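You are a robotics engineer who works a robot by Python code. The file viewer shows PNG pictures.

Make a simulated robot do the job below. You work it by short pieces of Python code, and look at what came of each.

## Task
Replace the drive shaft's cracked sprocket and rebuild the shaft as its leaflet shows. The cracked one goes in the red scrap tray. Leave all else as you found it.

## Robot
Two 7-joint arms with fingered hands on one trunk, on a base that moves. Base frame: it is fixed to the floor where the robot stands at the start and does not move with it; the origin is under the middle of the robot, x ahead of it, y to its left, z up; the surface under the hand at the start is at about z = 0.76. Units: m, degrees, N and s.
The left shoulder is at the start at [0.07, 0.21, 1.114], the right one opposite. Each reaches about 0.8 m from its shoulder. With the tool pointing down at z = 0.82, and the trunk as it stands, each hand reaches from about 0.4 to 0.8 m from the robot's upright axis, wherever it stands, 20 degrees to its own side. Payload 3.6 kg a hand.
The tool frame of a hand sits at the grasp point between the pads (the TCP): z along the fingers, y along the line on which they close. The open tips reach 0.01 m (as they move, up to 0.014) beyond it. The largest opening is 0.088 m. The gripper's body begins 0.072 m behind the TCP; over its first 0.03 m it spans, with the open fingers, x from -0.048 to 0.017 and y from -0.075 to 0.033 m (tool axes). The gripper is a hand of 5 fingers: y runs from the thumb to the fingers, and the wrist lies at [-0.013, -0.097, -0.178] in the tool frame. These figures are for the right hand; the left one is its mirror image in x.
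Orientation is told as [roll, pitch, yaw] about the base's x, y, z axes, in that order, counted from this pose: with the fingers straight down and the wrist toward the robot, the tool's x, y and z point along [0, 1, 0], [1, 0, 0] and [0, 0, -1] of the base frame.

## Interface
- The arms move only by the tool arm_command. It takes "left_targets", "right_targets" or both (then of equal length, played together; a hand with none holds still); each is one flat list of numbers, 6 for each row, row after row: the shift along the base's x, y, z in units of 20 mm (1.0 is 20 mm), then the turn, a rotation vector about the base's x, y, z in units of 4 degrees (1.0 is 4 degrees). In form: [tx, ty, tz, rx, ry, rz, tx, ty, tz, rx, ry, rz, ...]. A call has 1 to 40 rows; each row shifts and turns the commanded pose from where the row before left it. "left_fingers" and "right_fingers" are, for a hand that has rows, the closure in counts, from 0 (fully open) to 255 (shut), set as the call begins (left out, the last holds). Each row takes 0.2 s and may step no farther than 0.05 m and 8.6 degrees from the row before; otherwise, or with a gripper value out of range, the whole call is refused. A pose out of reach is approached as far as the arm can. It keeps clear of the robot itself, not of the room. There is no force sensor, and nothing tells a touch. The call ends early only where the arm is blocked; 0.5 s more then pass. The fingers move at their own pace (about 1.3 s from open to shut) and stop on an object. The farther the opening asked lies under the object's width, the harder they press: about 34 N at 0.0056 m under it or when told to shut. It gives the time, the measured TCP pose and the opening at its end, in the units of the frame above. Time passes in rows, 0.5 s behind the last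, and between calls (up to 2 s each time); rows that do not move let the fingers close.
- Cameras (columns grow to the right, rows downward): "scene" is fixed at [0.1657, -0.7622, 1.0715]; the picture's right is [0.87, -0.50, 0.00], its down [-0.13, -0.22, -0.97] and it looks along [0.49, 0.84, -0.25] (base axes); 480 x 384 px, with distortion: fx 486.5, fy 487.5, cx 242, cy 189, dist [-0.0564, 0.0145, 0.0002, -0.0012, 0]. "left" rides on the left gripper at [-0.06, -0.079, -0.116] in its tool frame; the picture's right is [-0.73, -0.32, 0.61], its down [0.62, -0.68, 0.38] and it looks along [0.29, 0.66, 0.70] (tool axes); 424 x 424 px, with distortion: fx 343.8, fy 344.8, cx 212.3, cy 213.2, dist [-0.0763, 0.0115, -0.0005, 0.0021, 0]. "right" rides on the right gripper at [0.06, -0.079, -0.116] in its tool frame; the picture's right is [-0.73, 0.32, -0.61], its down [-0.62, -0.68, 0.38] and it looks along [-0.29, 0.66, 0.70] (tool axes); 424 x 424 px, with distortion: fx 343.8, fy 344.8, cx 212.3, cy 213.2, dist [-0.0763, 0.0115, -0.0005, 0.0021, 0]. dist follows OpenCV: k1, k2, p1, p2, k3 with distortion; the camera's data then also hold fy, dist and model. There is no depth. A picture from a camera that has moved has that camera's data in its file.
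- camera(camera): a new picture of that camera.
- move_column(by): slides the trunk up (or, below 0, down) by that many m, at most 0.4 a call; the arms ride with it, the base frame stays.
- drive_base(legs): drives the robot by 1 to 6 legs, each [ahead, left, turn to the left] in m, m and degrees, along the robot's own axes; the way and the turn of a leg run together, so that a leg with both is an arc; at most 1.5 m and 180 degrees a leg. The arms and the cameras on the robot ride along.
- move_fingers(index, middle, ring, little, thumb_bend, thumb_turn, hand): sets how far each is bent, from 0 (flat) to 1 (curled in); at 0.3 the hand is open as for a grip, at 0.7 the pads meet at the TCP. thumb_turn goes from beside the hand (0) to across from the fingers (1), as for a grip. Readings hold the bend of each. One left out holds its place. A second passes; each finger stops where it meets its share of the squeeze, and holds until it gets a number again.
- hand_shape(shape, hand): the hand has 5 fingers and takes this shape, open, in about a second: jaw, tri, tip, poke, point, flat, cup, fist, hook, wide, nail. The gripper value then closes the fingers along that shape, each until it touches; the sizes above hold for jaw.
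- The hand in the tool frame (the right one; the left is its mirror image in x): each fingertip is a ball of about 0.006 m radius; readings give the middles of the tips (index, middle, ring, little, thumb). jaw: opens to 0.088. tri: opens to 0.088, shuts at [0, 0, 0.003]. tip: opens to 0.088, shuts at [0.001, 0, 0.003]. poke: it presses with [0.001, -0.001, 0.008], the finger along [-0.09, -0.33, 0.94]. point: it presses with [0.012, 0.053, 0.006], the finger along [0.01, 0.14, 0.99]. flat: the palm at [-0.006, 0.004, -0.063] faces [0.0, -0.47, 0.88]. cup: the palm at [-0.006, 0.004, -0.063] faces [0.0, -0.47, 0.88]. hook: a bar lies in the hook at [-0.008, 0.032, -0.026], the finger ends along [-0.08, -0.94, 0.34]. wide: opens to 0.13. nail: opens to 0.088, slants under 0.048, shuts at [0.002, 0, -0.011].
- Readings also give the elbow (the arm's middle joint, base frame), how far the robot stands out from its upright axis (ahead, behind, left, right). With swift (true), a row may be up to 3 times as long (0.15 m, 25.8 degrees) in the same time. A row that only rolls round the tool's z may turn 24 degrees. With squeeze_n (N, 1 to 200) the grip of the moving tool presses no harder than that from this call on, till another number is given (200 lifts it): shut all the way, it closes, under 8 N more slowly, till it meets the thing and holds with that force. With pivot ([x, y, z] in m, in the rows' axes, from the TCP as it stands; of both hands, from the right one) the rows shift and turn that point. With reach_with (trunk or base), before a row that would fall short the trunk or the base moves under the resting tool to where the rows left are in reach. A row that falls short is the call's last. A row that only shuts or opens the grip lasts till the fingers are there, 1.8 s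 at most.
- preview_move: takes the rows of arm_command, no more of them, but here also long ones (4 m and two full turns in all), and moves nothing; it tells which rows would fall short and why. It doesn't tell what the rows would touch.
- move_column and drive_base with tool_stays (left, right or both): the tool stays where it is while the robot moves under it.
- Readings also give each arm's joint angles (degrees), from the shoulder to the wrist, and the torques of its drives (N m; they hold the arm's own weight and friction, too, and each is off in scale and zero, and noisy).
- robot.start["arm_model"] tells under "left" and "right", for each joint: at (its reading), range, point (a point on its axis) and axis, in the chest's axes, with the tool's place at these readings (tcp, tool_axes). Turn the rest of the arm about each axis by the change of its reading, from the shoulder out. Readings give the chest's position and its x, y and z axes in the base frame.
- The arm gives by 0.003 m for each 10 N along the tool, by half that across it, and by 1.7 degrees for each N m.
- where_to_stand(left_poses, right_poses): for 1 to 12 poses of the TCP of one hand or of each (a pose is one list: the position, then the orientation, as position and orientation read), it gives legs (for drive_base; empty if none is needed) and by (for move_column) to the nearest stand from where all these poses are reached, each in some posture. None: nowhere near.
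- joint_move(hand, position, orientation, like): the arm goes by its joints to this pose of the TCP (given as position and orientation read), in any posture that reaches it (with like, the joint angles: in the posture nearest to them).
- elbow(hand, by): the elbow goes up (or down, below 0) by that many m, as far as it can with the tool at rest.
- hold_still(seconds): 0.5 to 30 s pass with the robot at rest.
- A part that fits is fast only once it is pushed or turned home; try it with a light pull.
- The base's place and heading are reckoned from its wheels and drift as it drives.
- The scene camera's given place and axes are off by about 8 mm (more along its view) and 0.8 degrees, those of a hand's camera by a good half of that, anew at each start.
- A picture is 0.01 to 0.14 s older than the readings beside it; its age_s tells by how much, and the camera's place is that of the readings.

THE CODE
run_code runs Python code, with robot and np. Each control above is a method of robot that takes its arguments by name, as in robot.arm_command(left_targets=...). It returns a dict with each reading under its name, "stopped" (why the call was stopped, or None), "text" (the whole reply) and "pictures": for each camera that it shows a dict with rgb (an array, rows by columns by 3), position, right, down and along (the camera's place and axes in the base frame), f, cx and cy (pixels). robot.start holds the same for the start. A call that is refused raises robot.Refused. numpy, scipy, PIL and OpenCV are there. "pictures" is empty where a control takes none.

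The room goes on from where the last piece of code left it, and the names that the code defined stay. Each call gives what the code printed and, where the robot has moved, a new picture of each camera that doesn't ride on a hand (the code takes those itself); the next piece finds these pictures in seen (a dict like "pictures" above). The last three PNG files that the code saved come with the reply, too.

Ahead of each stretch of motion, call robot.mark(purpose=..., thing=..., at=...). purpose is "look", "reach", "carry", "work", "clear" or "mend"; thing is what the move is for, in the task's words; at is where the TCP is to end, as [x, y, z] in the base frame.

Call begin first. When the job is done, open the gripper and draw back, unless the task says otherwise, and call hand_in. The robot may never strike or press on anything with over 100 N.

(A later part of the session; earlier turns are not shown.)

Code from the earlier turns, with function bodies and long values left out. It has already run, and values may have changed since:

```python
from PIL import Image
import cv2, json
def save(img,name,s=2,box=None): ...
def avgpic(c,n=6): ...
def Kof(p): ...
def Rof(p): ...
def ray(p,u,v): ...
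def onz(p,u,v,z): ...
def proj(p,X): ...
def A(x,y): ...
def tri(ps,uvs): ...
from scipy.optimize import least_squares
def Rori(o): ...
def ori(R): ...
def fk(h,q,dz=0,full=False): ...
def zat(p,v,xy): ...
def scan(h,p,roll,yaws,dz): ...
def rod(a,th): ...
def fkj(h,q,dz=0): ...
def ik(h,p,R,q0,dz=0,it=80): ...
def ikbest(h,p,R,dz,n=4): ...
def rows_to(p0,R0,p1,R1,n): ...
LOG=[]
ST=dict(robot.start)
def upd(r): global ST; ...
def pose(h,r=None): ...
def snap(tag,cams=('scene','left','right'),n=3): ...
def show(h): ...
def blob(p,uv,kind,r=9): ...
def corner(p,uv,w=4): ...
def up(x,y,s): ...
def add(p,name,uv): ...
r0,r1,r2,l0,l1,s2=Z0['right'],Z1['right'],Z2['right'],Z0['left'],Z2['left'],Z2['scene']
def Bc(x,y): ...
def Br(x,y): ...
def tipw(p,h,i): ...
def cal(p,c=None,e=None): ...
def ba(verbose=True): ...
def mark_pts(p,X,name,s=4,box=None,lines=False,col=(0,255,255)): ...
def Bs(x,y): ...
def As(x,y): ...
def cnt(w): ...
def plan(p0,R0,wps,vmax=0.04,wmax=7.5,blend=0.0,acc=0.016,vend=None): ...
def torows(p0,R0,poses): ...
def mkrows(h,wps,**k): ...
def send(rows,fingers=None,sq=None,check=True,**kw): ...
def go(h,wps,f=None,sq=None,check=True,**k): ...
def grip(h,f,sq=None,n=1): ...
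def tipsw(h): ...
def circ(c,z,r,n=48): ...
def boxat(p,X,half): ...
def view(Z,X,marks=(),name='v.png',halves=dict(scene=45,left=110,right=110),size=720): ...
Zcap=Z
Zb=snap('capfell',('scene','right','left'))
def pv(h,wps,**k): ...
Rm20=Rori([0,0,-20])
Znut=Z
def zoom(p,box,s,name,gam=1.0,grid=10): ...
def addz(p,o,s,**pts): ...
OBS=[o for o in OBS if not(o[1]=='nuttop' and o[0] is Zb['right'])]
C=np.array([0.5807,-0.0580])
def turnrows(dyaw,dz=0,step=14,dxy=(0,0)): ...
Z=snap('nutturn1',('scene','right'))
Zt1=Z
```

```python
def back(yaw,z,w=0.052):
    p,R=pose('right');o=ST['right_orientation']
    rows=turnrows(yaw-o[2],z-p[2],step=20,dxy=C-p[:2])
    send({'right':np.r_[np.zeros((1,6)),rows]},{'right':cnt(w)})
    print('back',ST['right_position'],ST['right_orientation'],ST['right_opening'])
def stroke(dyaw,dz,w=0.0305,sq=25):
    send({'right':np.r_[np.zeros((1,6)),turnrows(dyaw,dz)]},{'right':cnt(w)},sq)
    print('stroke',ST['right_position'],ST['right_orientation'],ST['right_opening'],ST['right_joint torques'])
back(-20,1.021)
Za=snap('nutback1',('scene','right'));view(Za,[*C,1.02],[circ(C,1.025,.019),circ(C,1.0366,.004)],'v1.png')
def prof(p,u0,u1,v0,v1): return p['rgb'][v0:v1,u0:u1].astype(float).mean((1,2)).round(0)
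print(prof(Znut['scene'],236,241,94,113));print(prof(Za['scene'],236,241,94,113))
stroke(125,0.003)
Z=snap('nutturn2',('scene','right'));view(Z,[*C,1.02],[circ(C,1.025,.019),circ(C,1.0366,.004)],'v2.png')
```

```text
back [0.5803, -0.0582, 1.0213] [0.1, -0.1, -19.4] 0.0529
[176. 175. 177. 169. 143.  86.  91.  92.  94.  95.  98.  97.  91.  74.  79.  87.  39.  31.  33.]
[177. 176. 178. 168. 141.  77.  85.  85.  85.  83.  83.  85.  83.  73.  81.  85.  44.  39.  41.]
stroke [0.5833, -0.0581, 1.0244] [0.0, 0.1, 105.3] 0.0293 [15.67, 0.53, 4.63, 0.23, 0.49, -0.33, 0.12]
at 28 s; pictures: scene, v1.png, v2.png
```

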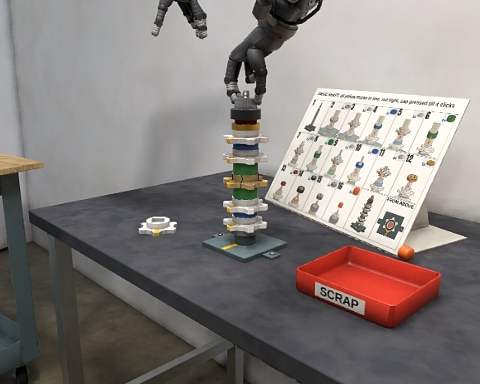

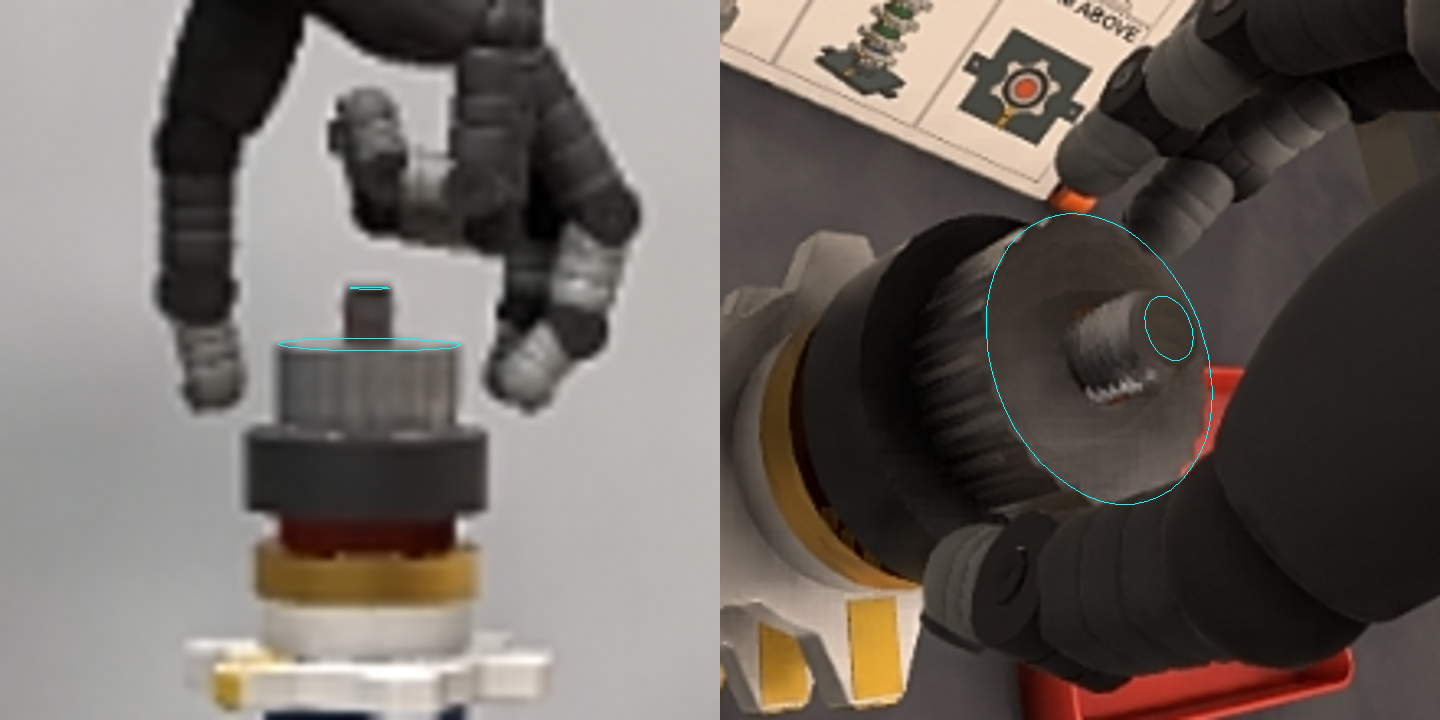

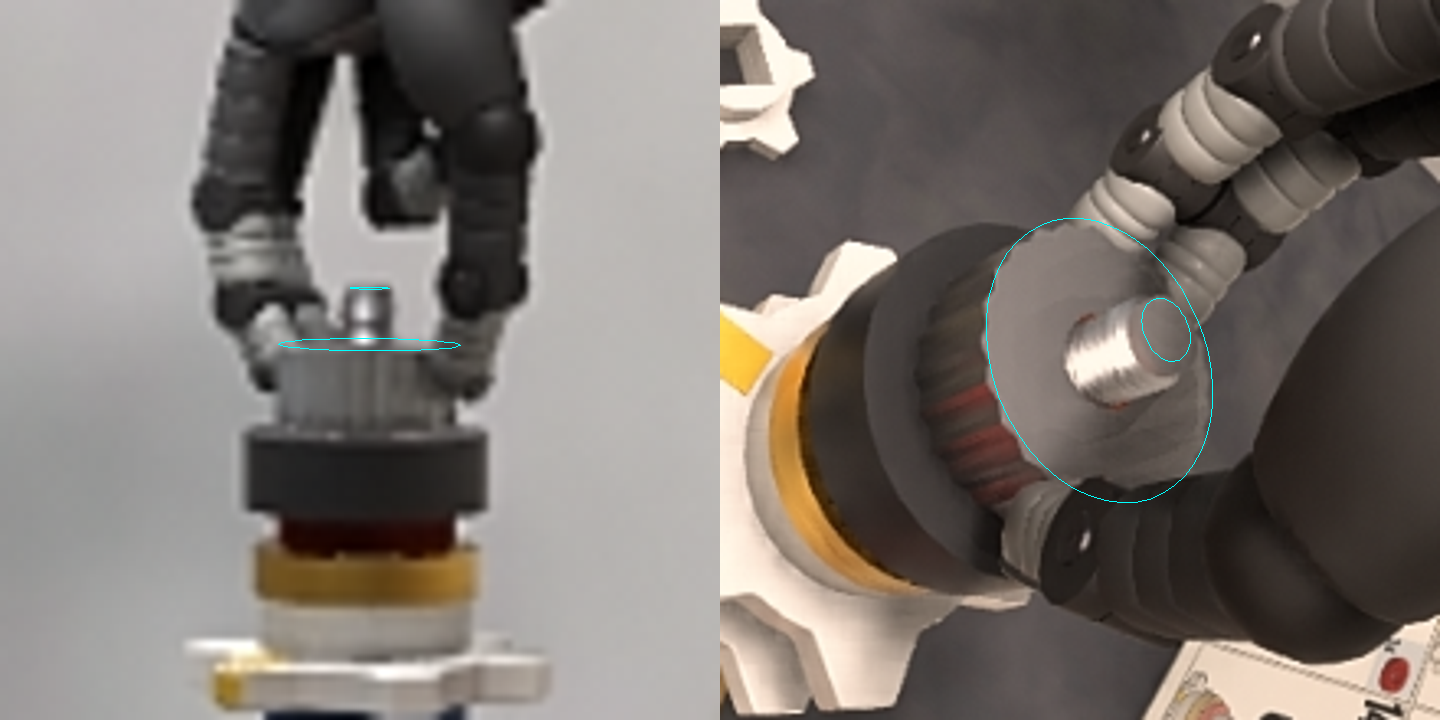

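```python
def sample(p,X):
    uv=proj(cal(p),X.reshape(-1,3)).reshape(*X.shape[:-1],2).astype(np.float32)
    return cv2.remap(p['rgb'],uv[...,0],uv[...,1],cv2.INTER_CUBIC)
def topview(p,c,z,half,n=600):
    g=np.linspace(half,-half,n);X=np.stack([c[0]+g[:,None]+0*g[None],c[1]+0*g[:,None]+g[None],np.full((n,n),z)],-1);return sample(p,X)
Zt2=Z
ims=[(255*(topview(q['right'],C,1.025,0.024,480)/255.)**0.6).astype(np.uint8) for q in [Zb,Znut,Za,Zt1,Zt2]]
ims.append(np.zeros_like(ims[0]))
Image.fromarray(np.vstack([np.hstack(ims[:3]),np.hstack(ims[3:])])).save('a.png')
ims=[np.array(Image.fromarray(q['scene']['rgb']).crop((226,86,266,122)).resize((480,432),Image.BICUBIC)) for q in [Zb,Znut,Za,Zt1,Zt2]];ims.append(np.zeros_like(ims[0]))
Image.fromarray(np.vstack([np.hstack(ims[:3]),np.hstack(ims[3:])])).save('b.png')
```

```text
at 28 s; pictures: a.png, b.png
```

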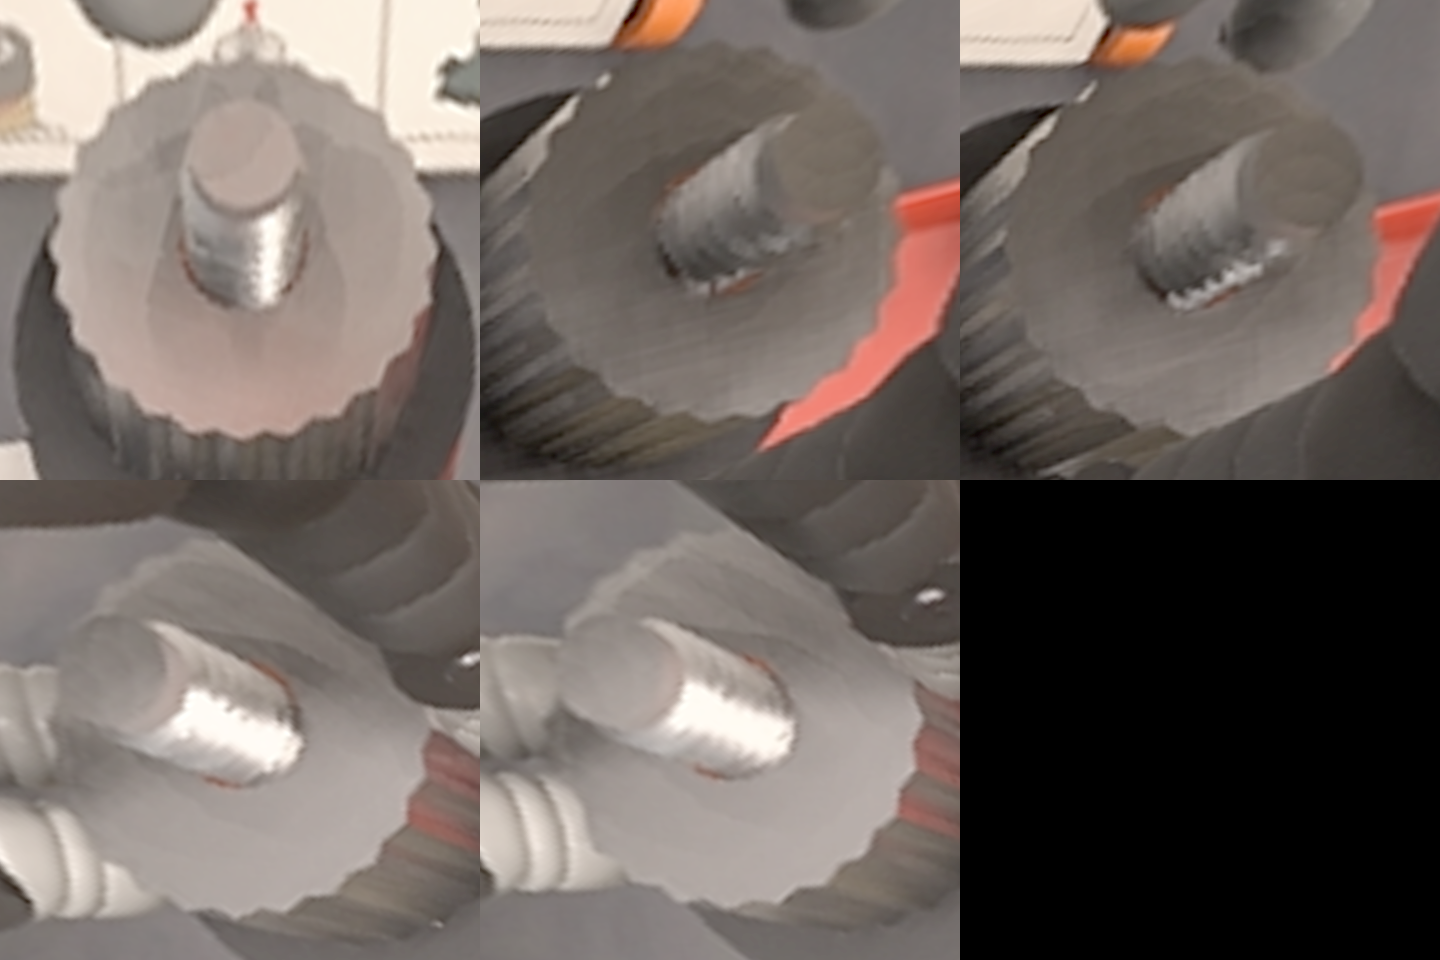

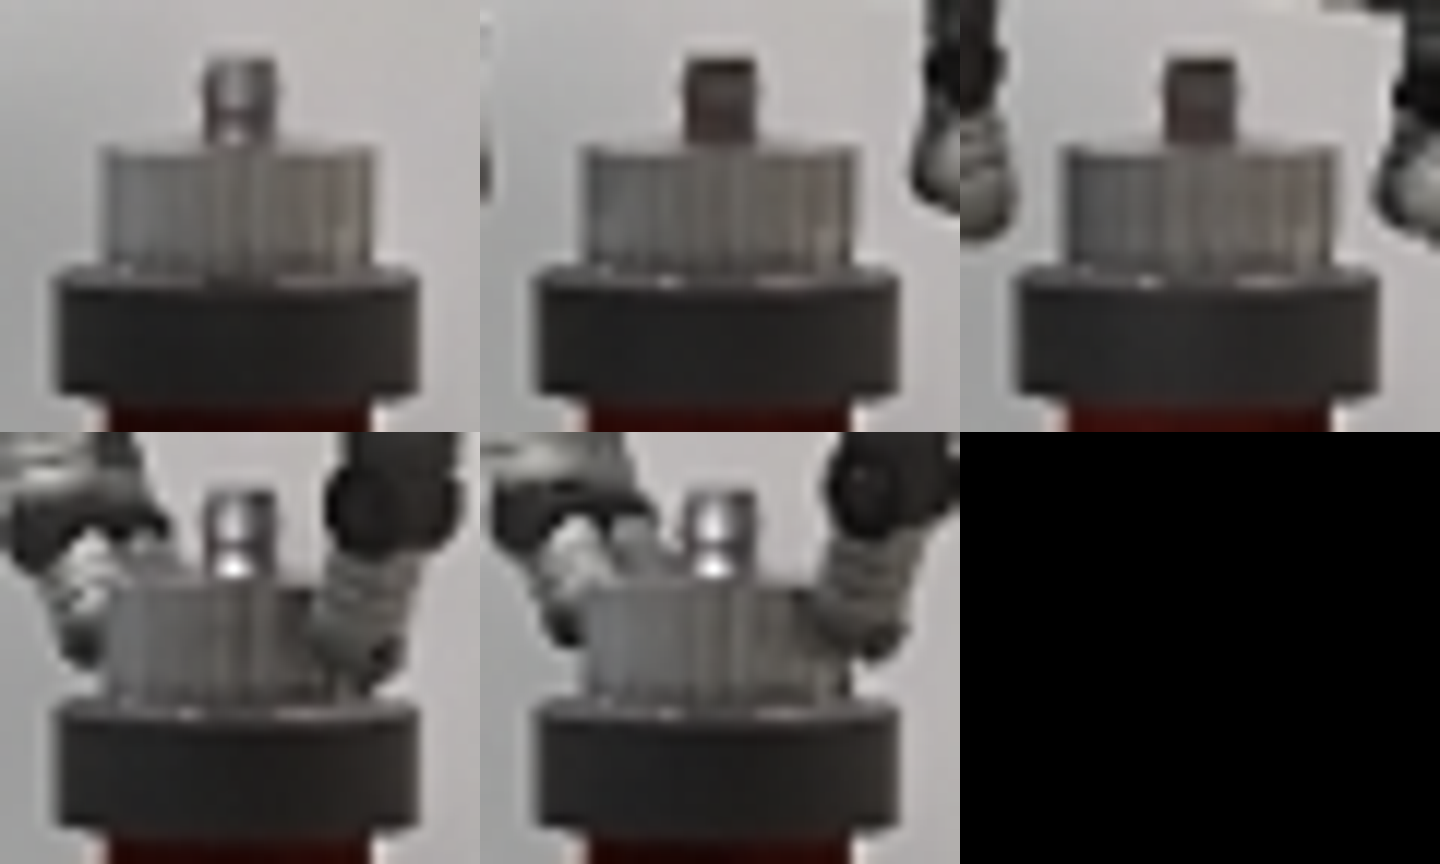

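```python
Zg={p['cam']:p for p in LOG if p['tag']=='nutgrip'}
def polar(p,c,z,r0,r1,nr=80,na=1440):
    a=np.radians(np.arange(na)*360/na);r=np.linspace(r1,r0,nr)
    X=np.stack([c[0]+r[:,None]*np.cos(a),c[1]+r[:,None]*np.sin(a),np.full((nr,na),z)],-1);return sample(p,X)
rows=[]
for q in [Zb,Znut,Zg,Zt1,Za,Zt2]:
    a=(255*(polar(q['right'],C,1.025,0.015,0.023,140)/255.)**0.5).astype(np.uint8).copy()
    a[:8,::60]=[0,255,255];a[-8:,::60]=[0,255,255]; rows.append(a)
Image.fromarray(np.vstack(rows)).save('a.png')
ims=[(255*(q['right']['rgb'][180:340,110:290]/255.)**0.5).astype(np.uint8) for q in [Zg,Zt1,Za,Zt2]]
ims=[cv2.resize(i,None,fx=4,fy=4,interpolation=cv2.INTER_CUBIC) for i in ims]
Image.fromarray(np.vstack([np.hstack(ims[:2]),np.hstack(ims[2:])])).save('b.png')
```

```text
at 28 s; pictures: a.png, b.png
```

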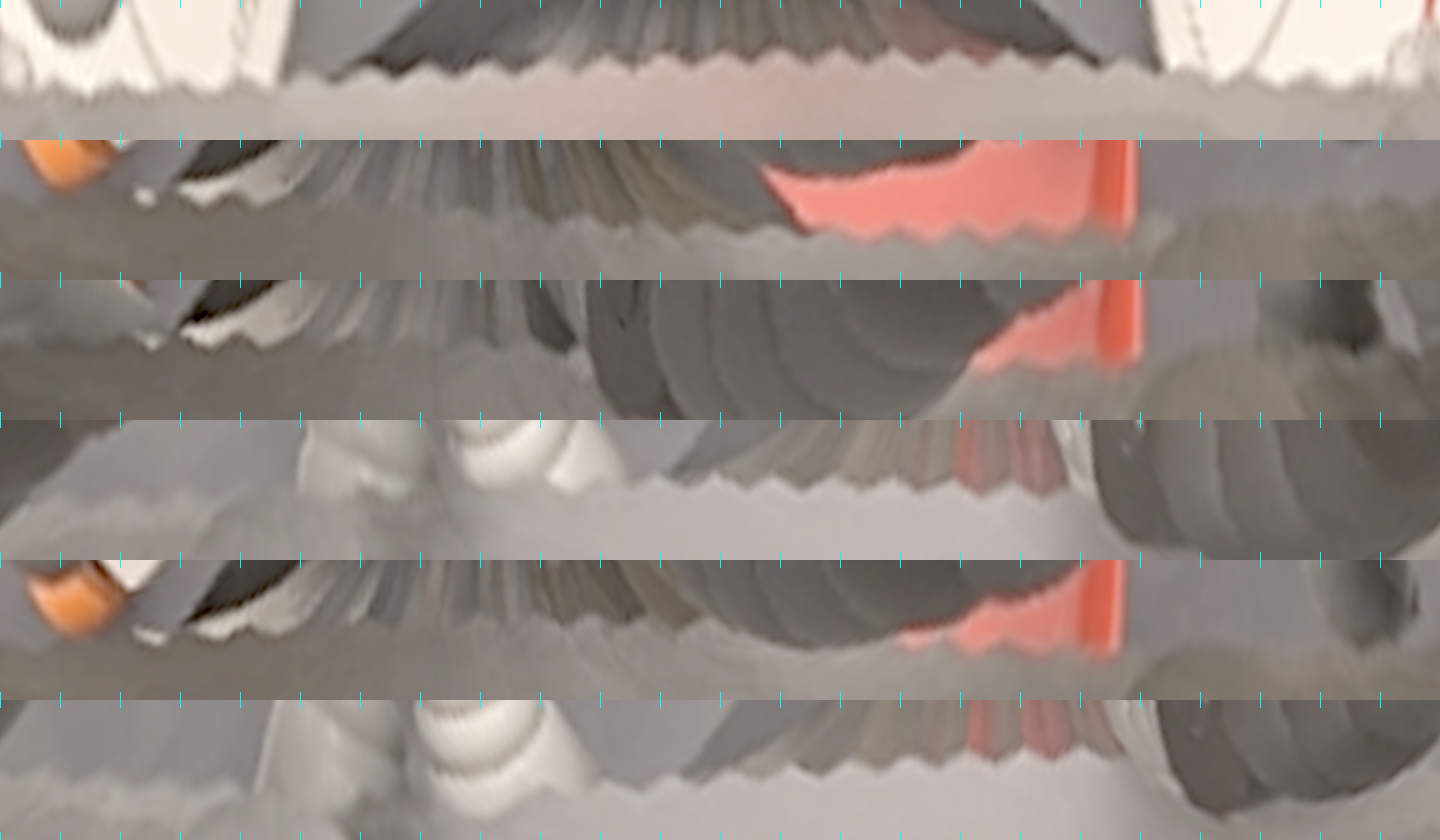

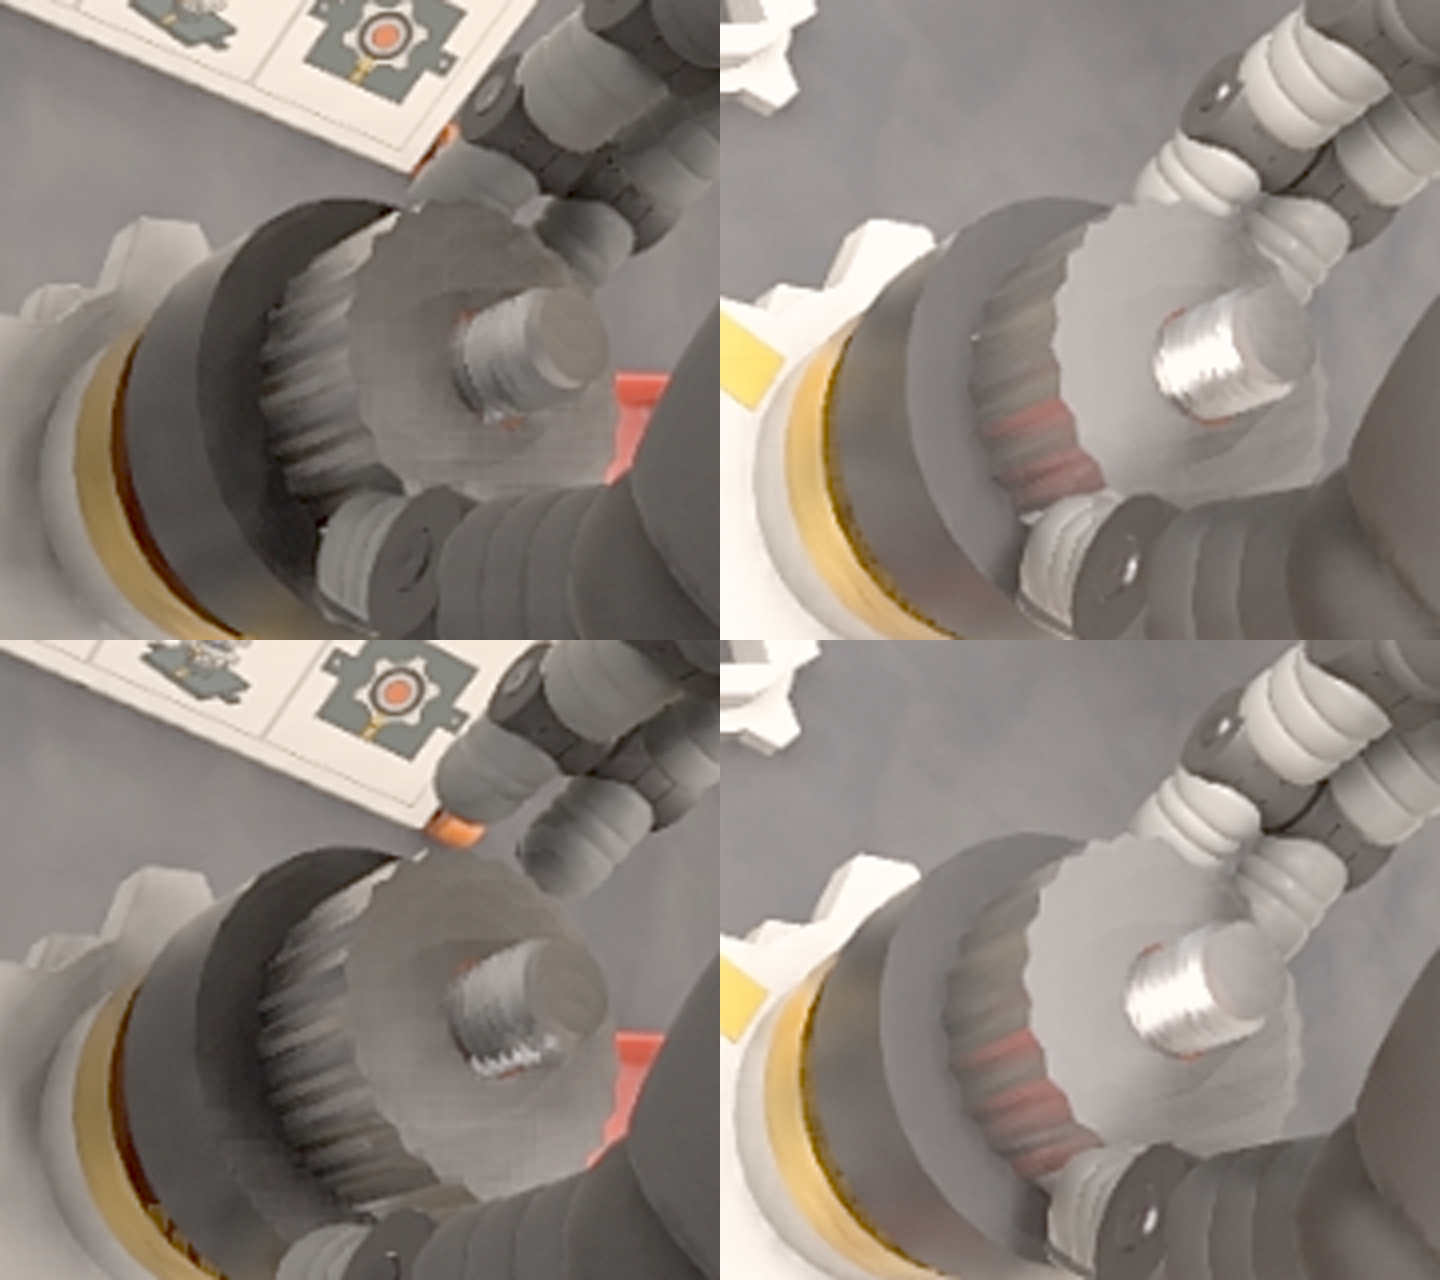

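```python
def edges(p,c,z,r,dr,angs,sm=1.0):
    rr=np.linspace(r-dr,r+dr,61);a=np.radians(angs)
    X=np.stack([c[0]+rr[:,None]*np.cos(a),c[1]+rr[:,None]*np.sin(a),np.full((61,len(a)),z)],-1)
    I=np.log(sample(p,X).astype(np.float32)+8);I=cv2.GaussianBlur(I,(0,0),sigmaX=sm,sigmaY=2.5)
    g=np.linalg.norm(np.gradient(I,axis=0),axis=2);g[:4]=0;g[-4:]=0;k=g.argmax(0)
    return rr[k],g.max(0)
def fitcirc(p,c,z,r,dr,angs,teeth=0,rfix=None):
    c=np.array(c,float)
    for it in range(3):
        re,w=edges(p,c,z,r,dr,angs);a=np.radians(angs)
        cols=[np.cos(a),np.sin(a)]+([] if rfix else [np.ones_like(a)])+([np.cos(teeth*a),np.sin(teeth*a)] if teeth else [])
        M=np.array(cols).T;y=re-(rfix or 0)
        s=least_squares(lambda x:(M@x-y)*1000,np.linalg.lstsq(M,y,rcond=None)[0],loss='cauchy',f_scale=0.15,x_scale=1e-3).x
        c=c+s[:2];r=rfix or s[2]
    ph=np.degrees(np.arctan2(s[-1],s[-2]))/teeth if teeth else None
    return c,r,ph,np.median(np.abs(M@s-y))*1000
for nm,q in [('Zb',Zb),('Znut',Znut),('Zg',Zg),('Za',Za),('Zt1',Zt1),('Zt2',Zt2)]:
    p=q['right'];d=cal(p)['position'][:2]-C;a0=np.degrees(np.arctan2(d[1],d[0]));d/=np.linalg.norm(d);t=np.array([-d[1],d[0]])
    cb,rb,_,eb=fitcirc(p,C,1.0084,0.0255,0.0022,np.arange(a0-125,a0+15,1.),rfix=0.0255)
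    cn,rn,ph,en=fitcirc(p,C,1.025,0.0184,0.002,np.arange(a0-100,a0+35,.5),24,rfix=0.0184)
    print(nm,'a0',round(a0),'bear',((cb-C)*1000).round(2),round(eb,2),'nut',((cn-C)*1000).round(2),round(en,2),'along',round((cn-cb)@d*1000,2),'across',round((cn-cb)@t*1000,2),'phase',round(ph,1))
```

```text
Zb a0 -179 bear [-1.56 -0.33] 0.08 nut [-1.34  0.02] 0.16 along -0.22 across -0.35 phase -0.3
Znut a0 122 bear [0.36 1.15] 0.07 nut [0.99 1.37] 0.38 along -0.15 across -0.65 phase 0.5
Zg a0 121 bear [-0.22  1.55] 0.06 nut [0.32 1.26] 0.21 along -0.53 across -0.31 phase -0.3
Za a0 122 bear [-1.11  1.  ] 0.08 nut [-0.66  1.06] 0.18 along -0.18 across -0.42 phase -0.5
Zt1 a0 -114 bear [-0.97 -0.79] 0.07 nut [-1.09 -0.23] 0.1 along -0.47 across -0.33 phase -0.5
Zt2 a0 -111 bear [ 0.04 -1.82] 0.07 nut [-0.16 -1.43] 0.07 along -0.29 across -0.33 phase -0.6
at 28 s; pictures: none, as the robot has not moved
```

```python
def nutstate(q):
    p=q['right'];d=cal(p)['position'][:2]-C;a0=np.degrees(np.arctan2(d[1],d[0]));d/=np.linalg.norm(d);t=np.array([-d[1],d[0]])
    cb,rb,_,eb=fitcirc(p,C,1.0084,0.0255,0.0022,np.arange(a0-125,a0+15,1.),rfix=0.0255)
    best=None
    for dz in [0,0.002,0.004,0.006,0.008]:
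        cn,rn,ph,en=fitcirc(p,cb,1.025+dz,0.0184,0.002,np.arange(a0-100,a0+35,.5),24,rfix=0.0184)
        al=(cn-cb)@d*1000;cp=cal(p)['position'];tn=np.linalg.norm(cp[:2]-C)/(cp[2]-1.025-dz)
        if best is None or en+abs(al)*.03<best[0]: best=(en+abs(al)*.03,dz*1000-(al+0.3)/tn,ph,en)
    print('nut rise mm %.2f phase %.1f fit %.2f'%best[1:])
back(-20,1.0205)
grip('right',255,sq=200);show('right')
Z=snap('nutgrip3',('scene','right'));nutstate(Z);view(Z,[*C,1.02],[circ(C,1.025,.019),circ(C,1.0366,.004)],'v1.png')
send({'right':turnrows(42,0.0,step=7)});show('right')
Z=snap('nutturn3',('scene','right'));nutstate(Z);view(Z,[*C,1.02],[circ(C,1.025,.019),circ(C,1.0366,.004)],'v2.png')
```

```text
back [0.5805, -0.0586, 1.0201] [0.1, -0.2, -20.0] 0.0535
right grip 0.0241 [0.5805, -0.0589, 1.0197] [0.1, -0.2, -20.2] [[0.0052, 0.0209, 0.0035], [-0.0105, 0.0191, 0.0033], [-0.0211, -0.0041, -0.0501], [-0.0294, -0.0064, -0.0554], [-0.0015, -0.0196, 0.002]]
right [0.5805, -0.0589, 1.0197] [0.1, -0.2, -20.2] open 0.0241 q [110.3, 15.9, -123.4, 95.2, 68.3, -67.6, 106.8] tq [13.75, -0.61, 6.04, -1.56, -0.29, 1.04, 0.16]
  bend [0.57, 0.59, 0.97, 0.99, 0.6, 1.0] tips [[0.0052, 0.0209, 0.0035], [-0.0105, 0.0191, 0.0033], [-0.0211, -0.0041, -0.0501], [-0.0294, -0.0064, -0.0554], [-0.0015, -0.0196, 0.002]] chest [0.0051, 0.0011, 1.2351]
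nut rise mm 0.48 phase -0.7 fit 0.10
right [0.5807, -0.0603, 1.0197] [-0.2, 0.2, 22.0] open 0.0234 q [111.4, 26.7, -125.2, 98.6, 69.6, -39.8, 64.0] tq [13.42, -3.04, 7.07, 0.44, 0.34, 1.57, 0.23]
  bend [0.56, 0.62, 1.0, 1.0, 0.56, 0.98] tips [[-0.0004, 0.0213, 0.0027], [-0.0133, 0.0149, 0.002], [-0.0213, -0.0038, -0.0555], [-0.0311, -0.0053, -0.0592], [0.0047, -0.0186, 0.0026]] chest [0.0055, -0.001, 1.233]
nut rise mm 0.77 phase -3.0 fit 0.16
at 35 s; pictures: scene, v1.png, v2.png
```

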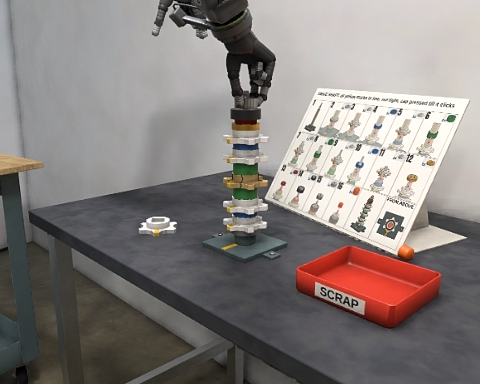

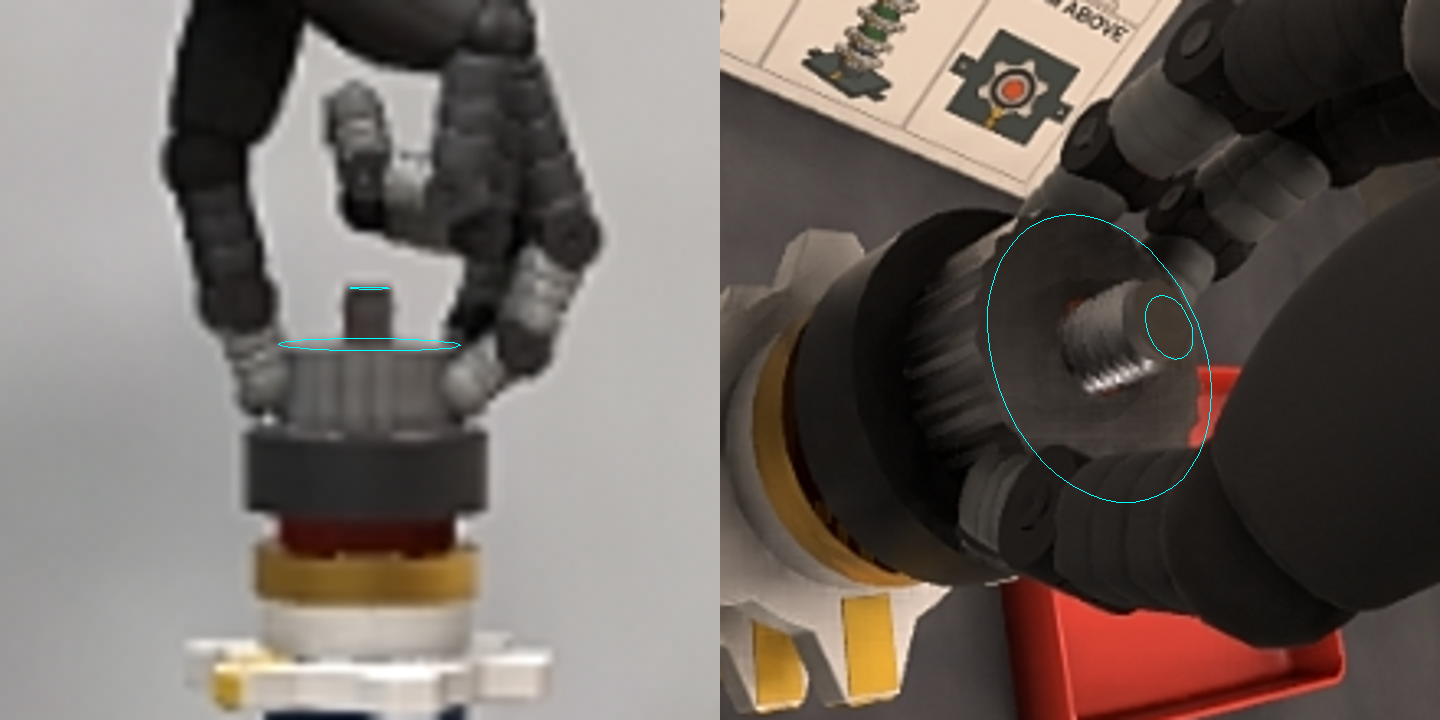

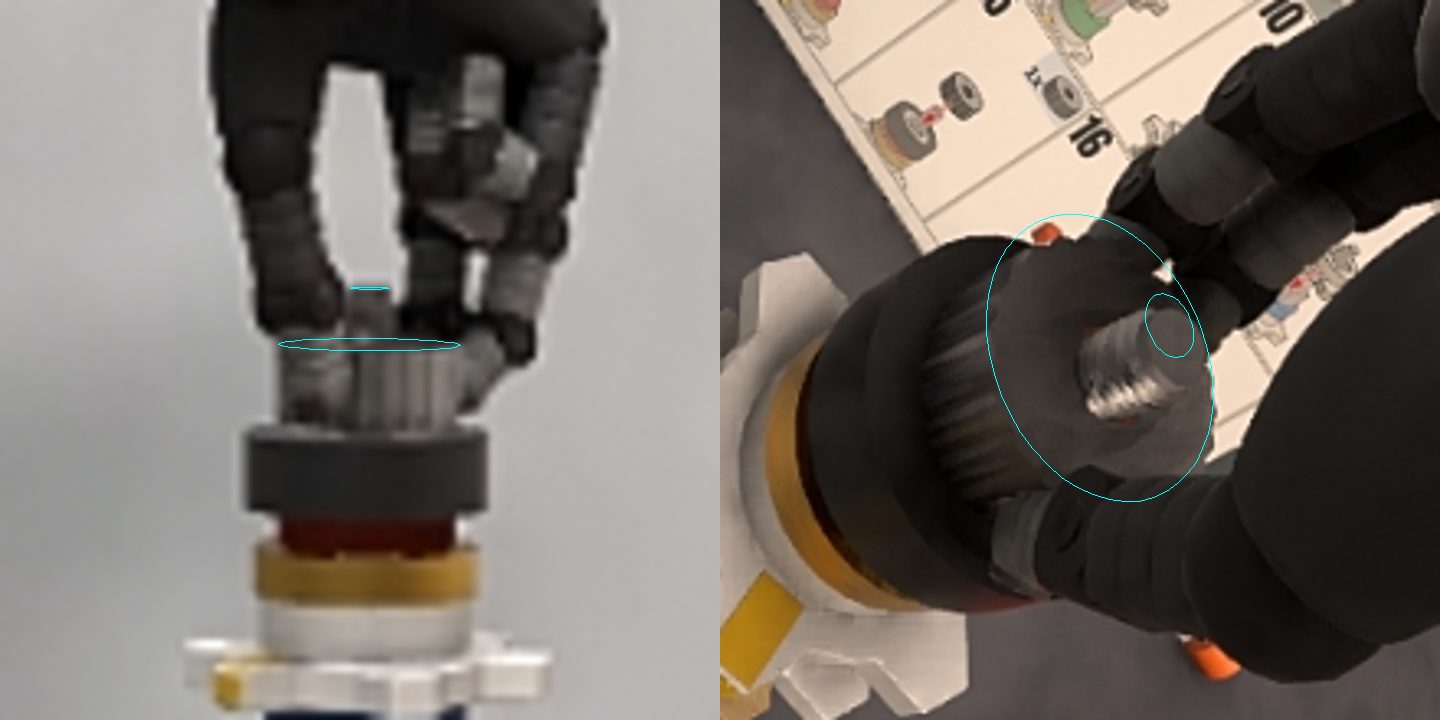

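```python
send({'right':turnrows(38,0.0003,step=7)});show('right')
Z=snap('nutturn3b',('scene','right'));nutstate(Z);view(Z,[*C,1.02],[circ(C,1.025,.019),circ(C,1.0366,.004)],'v2.png')
```

```text
right [0.5834, -0.0588, 1.0195] [-0.3, -0.2, 60.0] open 0.0196 q [100.9, 32.5, -112.3, 87.5, 107.7, -37.3, -12.8] tq [12.54, -1.76, 4.8, 3.27, 1.31, -0.9, 0.26]
  bend [0.58, 0.58, 1.0, 1.0, 0.6, 1.0] tips [[0.011, 0.0174, 0.0035], [-0.0029, 0.0188, 0.0032], [-0.0213, -0.0038, -0.0555], [-0.0311, -0.0053, -0.0592], [-0.0072, -0.0193, 0.0015]] chest [0.0077, 0.0001, 1.2351]
nut rise mm 0.98 phase 7.2 fit 0.09
at 37 s; pictures: scene, v2.png
```

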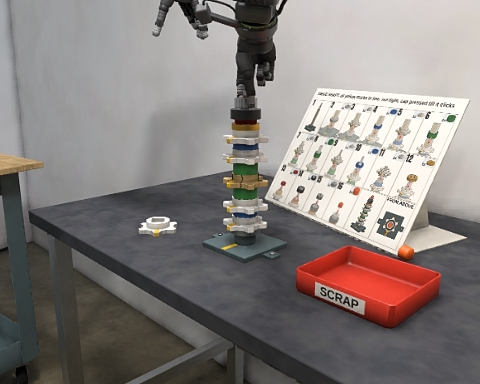

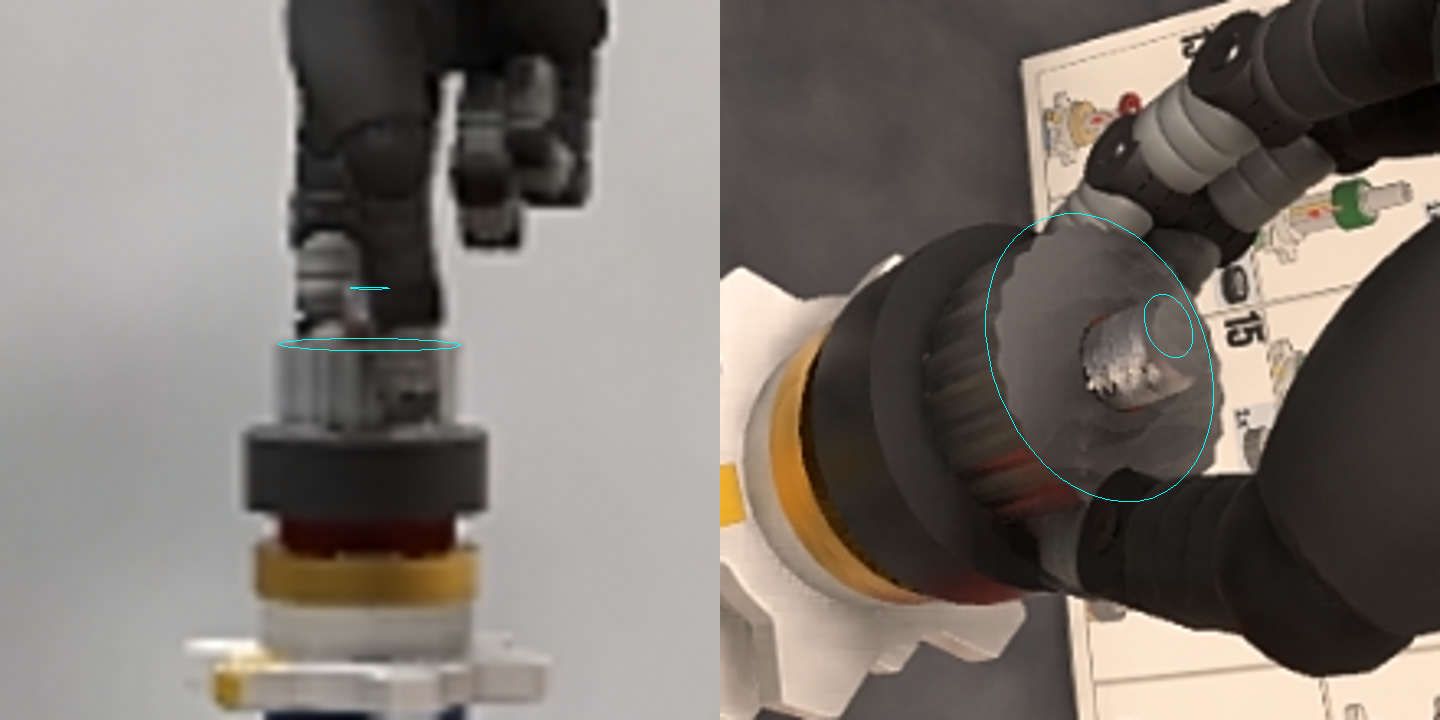

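```python
p,R=pose('right')
send({'right':np.r_[np.zeros((1,6)),turnrows(45,0.0008,step=12,dxy=(C-p[:2])*0.5)]},{'right':cnt(0.029)},sq=22);show('right')
Z=snap('nutturn3c',('scene','right'));nutstate(Z)
back(-15,1.022);show('right')
Z=snap('nutback3',('scene','right'));nutstate(Z);view(Z,[*C,1.02],[circ(C,1.025,.019),circ(C,1.0366,.004)],'v1.png')
stroke(122,0.001,w=0.029,sq=22);show('right')
Z=snap('nutturn4',('scene','right'));nutstate(Z);view(Z,[*C,1.02],[circ(C,1.025,.019),circ(C,1.0366,.004)],'v2.png')
```

```text
right [0.5779, -0.0576, 1.0197] [0.2, -0.1, 105.0] open 0.0316 q [87.9, 22.9, -93.8, 60.5, 126.2, -72.4, -74.5] tq [15.52, -1.72, 5.47, 0.43, 1.0, -0.06, 0.0]
  bend [0.58, 0.56, 1.0, 1.0, 0.57, 1.0] tips [[0.0074, 0.0189, 0.0025], [-0.0067, 0.0222, 0.0033], [-0.0221, -0.0044, -0.0541], [-0.0306, -0.0047, -0.0575], [-0.0043, -0.024, 0.0028]] chest [0.0046, 0.0002, 1.2382]
nut rise mm 0.88 phase -2.4 fit 0.07
back [0.5799, -0.0578, 1.0243] [-0.1, -0.1, -14.8] 0.0516
right [0.5799, -0.0578, 1.0243] [-0.1, -0.1, -14.8] open 0.0516 q [108.1, 19.0, -119.8, 96.3, 65.2, -67.3, 101.0] tq [13.55, 0.07, 5.24, -2.17, -0.37, -0.12, -0.01]
  bend [0.46, 0.46, 0.95, 0.97, 0.47, 1.0] tips [[0.0079, 0.032, 0.0031], [-0.0077, 0.031, 0.0027], [-0.021, -0.0061, -0.0468], [-0.0313, -0.0072, -0.0521], [0.0004, -0.0329, 0.0023]] chest [0.0038, -0.0006, 1.2365]
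nut rise mm 0.73 phase -3.0 fit 0.15
stroke [0.5802, -0.0572, 1.0232] [0.0, -0.2, 107.0] 0.0316 [16.43, -0.83, 5.43, -0.35, 0.66, 0.08, -0.07]
right [0.5802, -0.0572, 1.0232] [0.0, -0.2, 107.0] open 0.0316 q [88.1, 21.7, -93.4, 58.0, 126.8, -74.6, -77.1] tq [16.43, -0.83, 5.43, -0.35, 0.66, 0.08, -0.07]
  bend [0.56, 0.55, 1.0, 1.0, 0.56, 1.0] tips [[0.0069, 0.0216, 0.0031], [-0.0075, 0.0217, 0.003], [-0.0208, -0.0025, -0.0538], [-0.0314, -0.0058, -0.0598], [-0.0003, -0.0224, 0.0018]] chest [0.0043, -0.0011, 1.2362]
nut rise mm 1.39 phase -2.7 fit 0.09
at 47 s; pictures: scene, v1.png, v2.png
```

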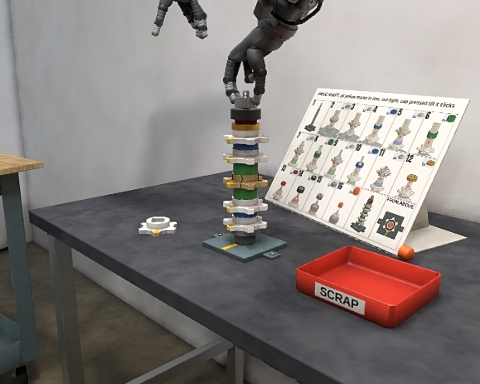

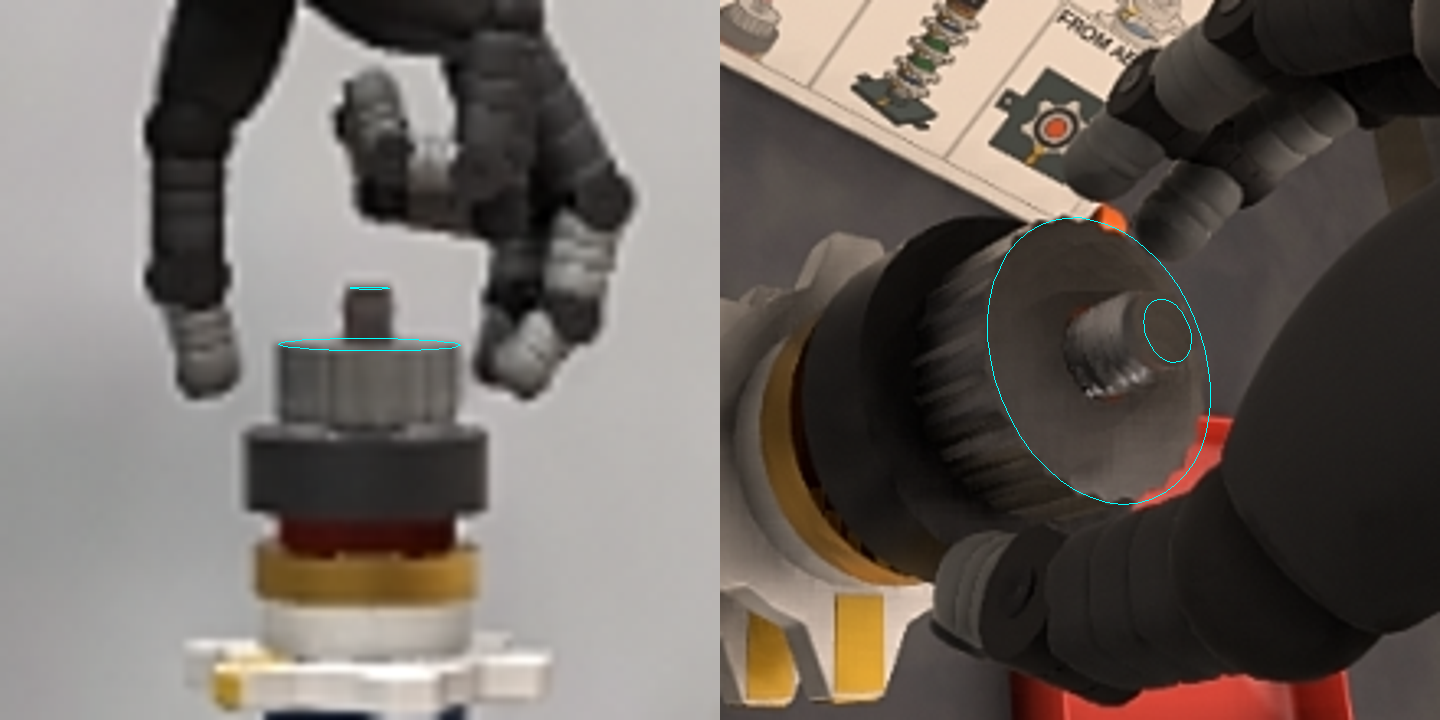

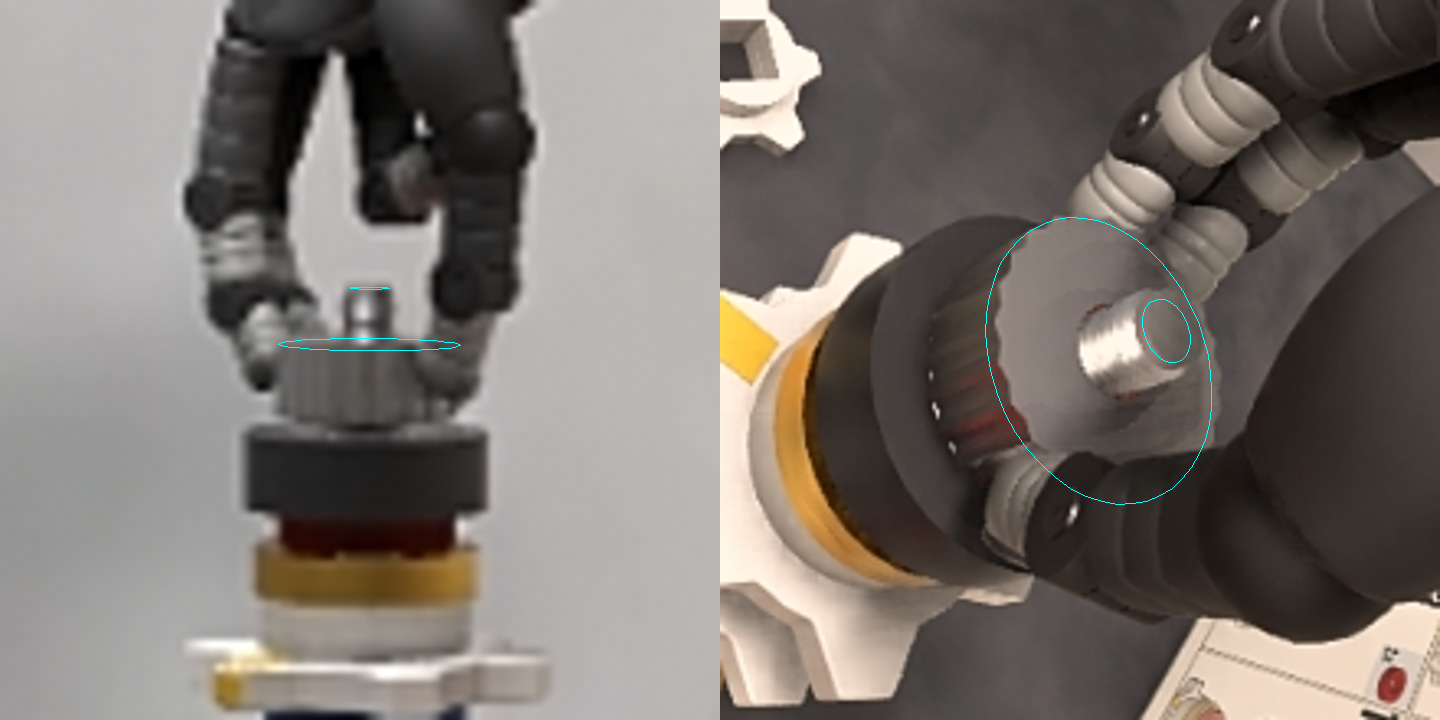

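```python
def nutstate(q,rs=(0,0.002,0.004,0.006,0.008,0.010)):
    p=q['right'];d=cal(p)['position'][:2]-C;a0=np.degrees(np.arctan2(d[1],d[0]));d/=np.linalg.norm(d)
    cb,rb,_,eb=fitcirc(p,C,1.0084,0.0255,0.0022,np.arange(a0-125,a0+15,1.),rfix=0.0255)
    best=None
    for dz in rs:
        cn,rn,ph,en=fitcirc(p,cb,1.025+dz,0.0184,0.002,np.arange(a0-100,a0+35,.5),24,rfix=0.0184)
        al=(cn-cb)@d*1000;cp=cal(p)['position'];tn=np.linalg.norm(cp[:2]-C)/(cp[2]-1.025-dz)
        if best is None or en+abs(al)*.03<best[0]: best=(en+abs(al)*.03,dz*1000-(al+0.3)/tn,ph,en)
    print('nut rise mm %.2f phase %.1f fit %.2f'%best[1:]);return best[1]
rise=1.39
for k in range(2):
    back(-22,1.0205+rise/1000)
    stroke(134,0.003,w=0.029,sq=22)
    Z=snap('nutturn%d'%(5+k),('scene','right'));r_=nutstate(Z);view(Z,[*C,1.02],[circ(C,1.025,.019),circ(C,1.0366,.004)],'v%d.png'%k)
    d_=r_-rise;rise=r_
    if d_>1.6: break
```

```text
back [0.5813, -0.0586, 1.0224] [-0.2, 0.3, -21.8] 0.0526
stroke [0.5826, -0.0585, 1.0248] [0.1, 0.0, 112.0] 0.0315 [17.77, 0.44, 5.52, -1.37, 0.27, 0.4, -0.09]
nut rise mm 2.32 phase 5.7 fit 0.06
back [0.5797, -0.0596, 1.0245] [0.2, 0.4, -21.7] 0.0517
stroke [0.5797, -0.059, 1.0256] [-0.2, -0.2, 111.8] 0.0309 [16.94, -0.61, 6.04, -0.78, 0.62, 0.51, -0.13]
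nut rise mm 2.77 phase -1.7 fit 0.09
at 61 s; pictures: scene, v0.png, v1.png
```

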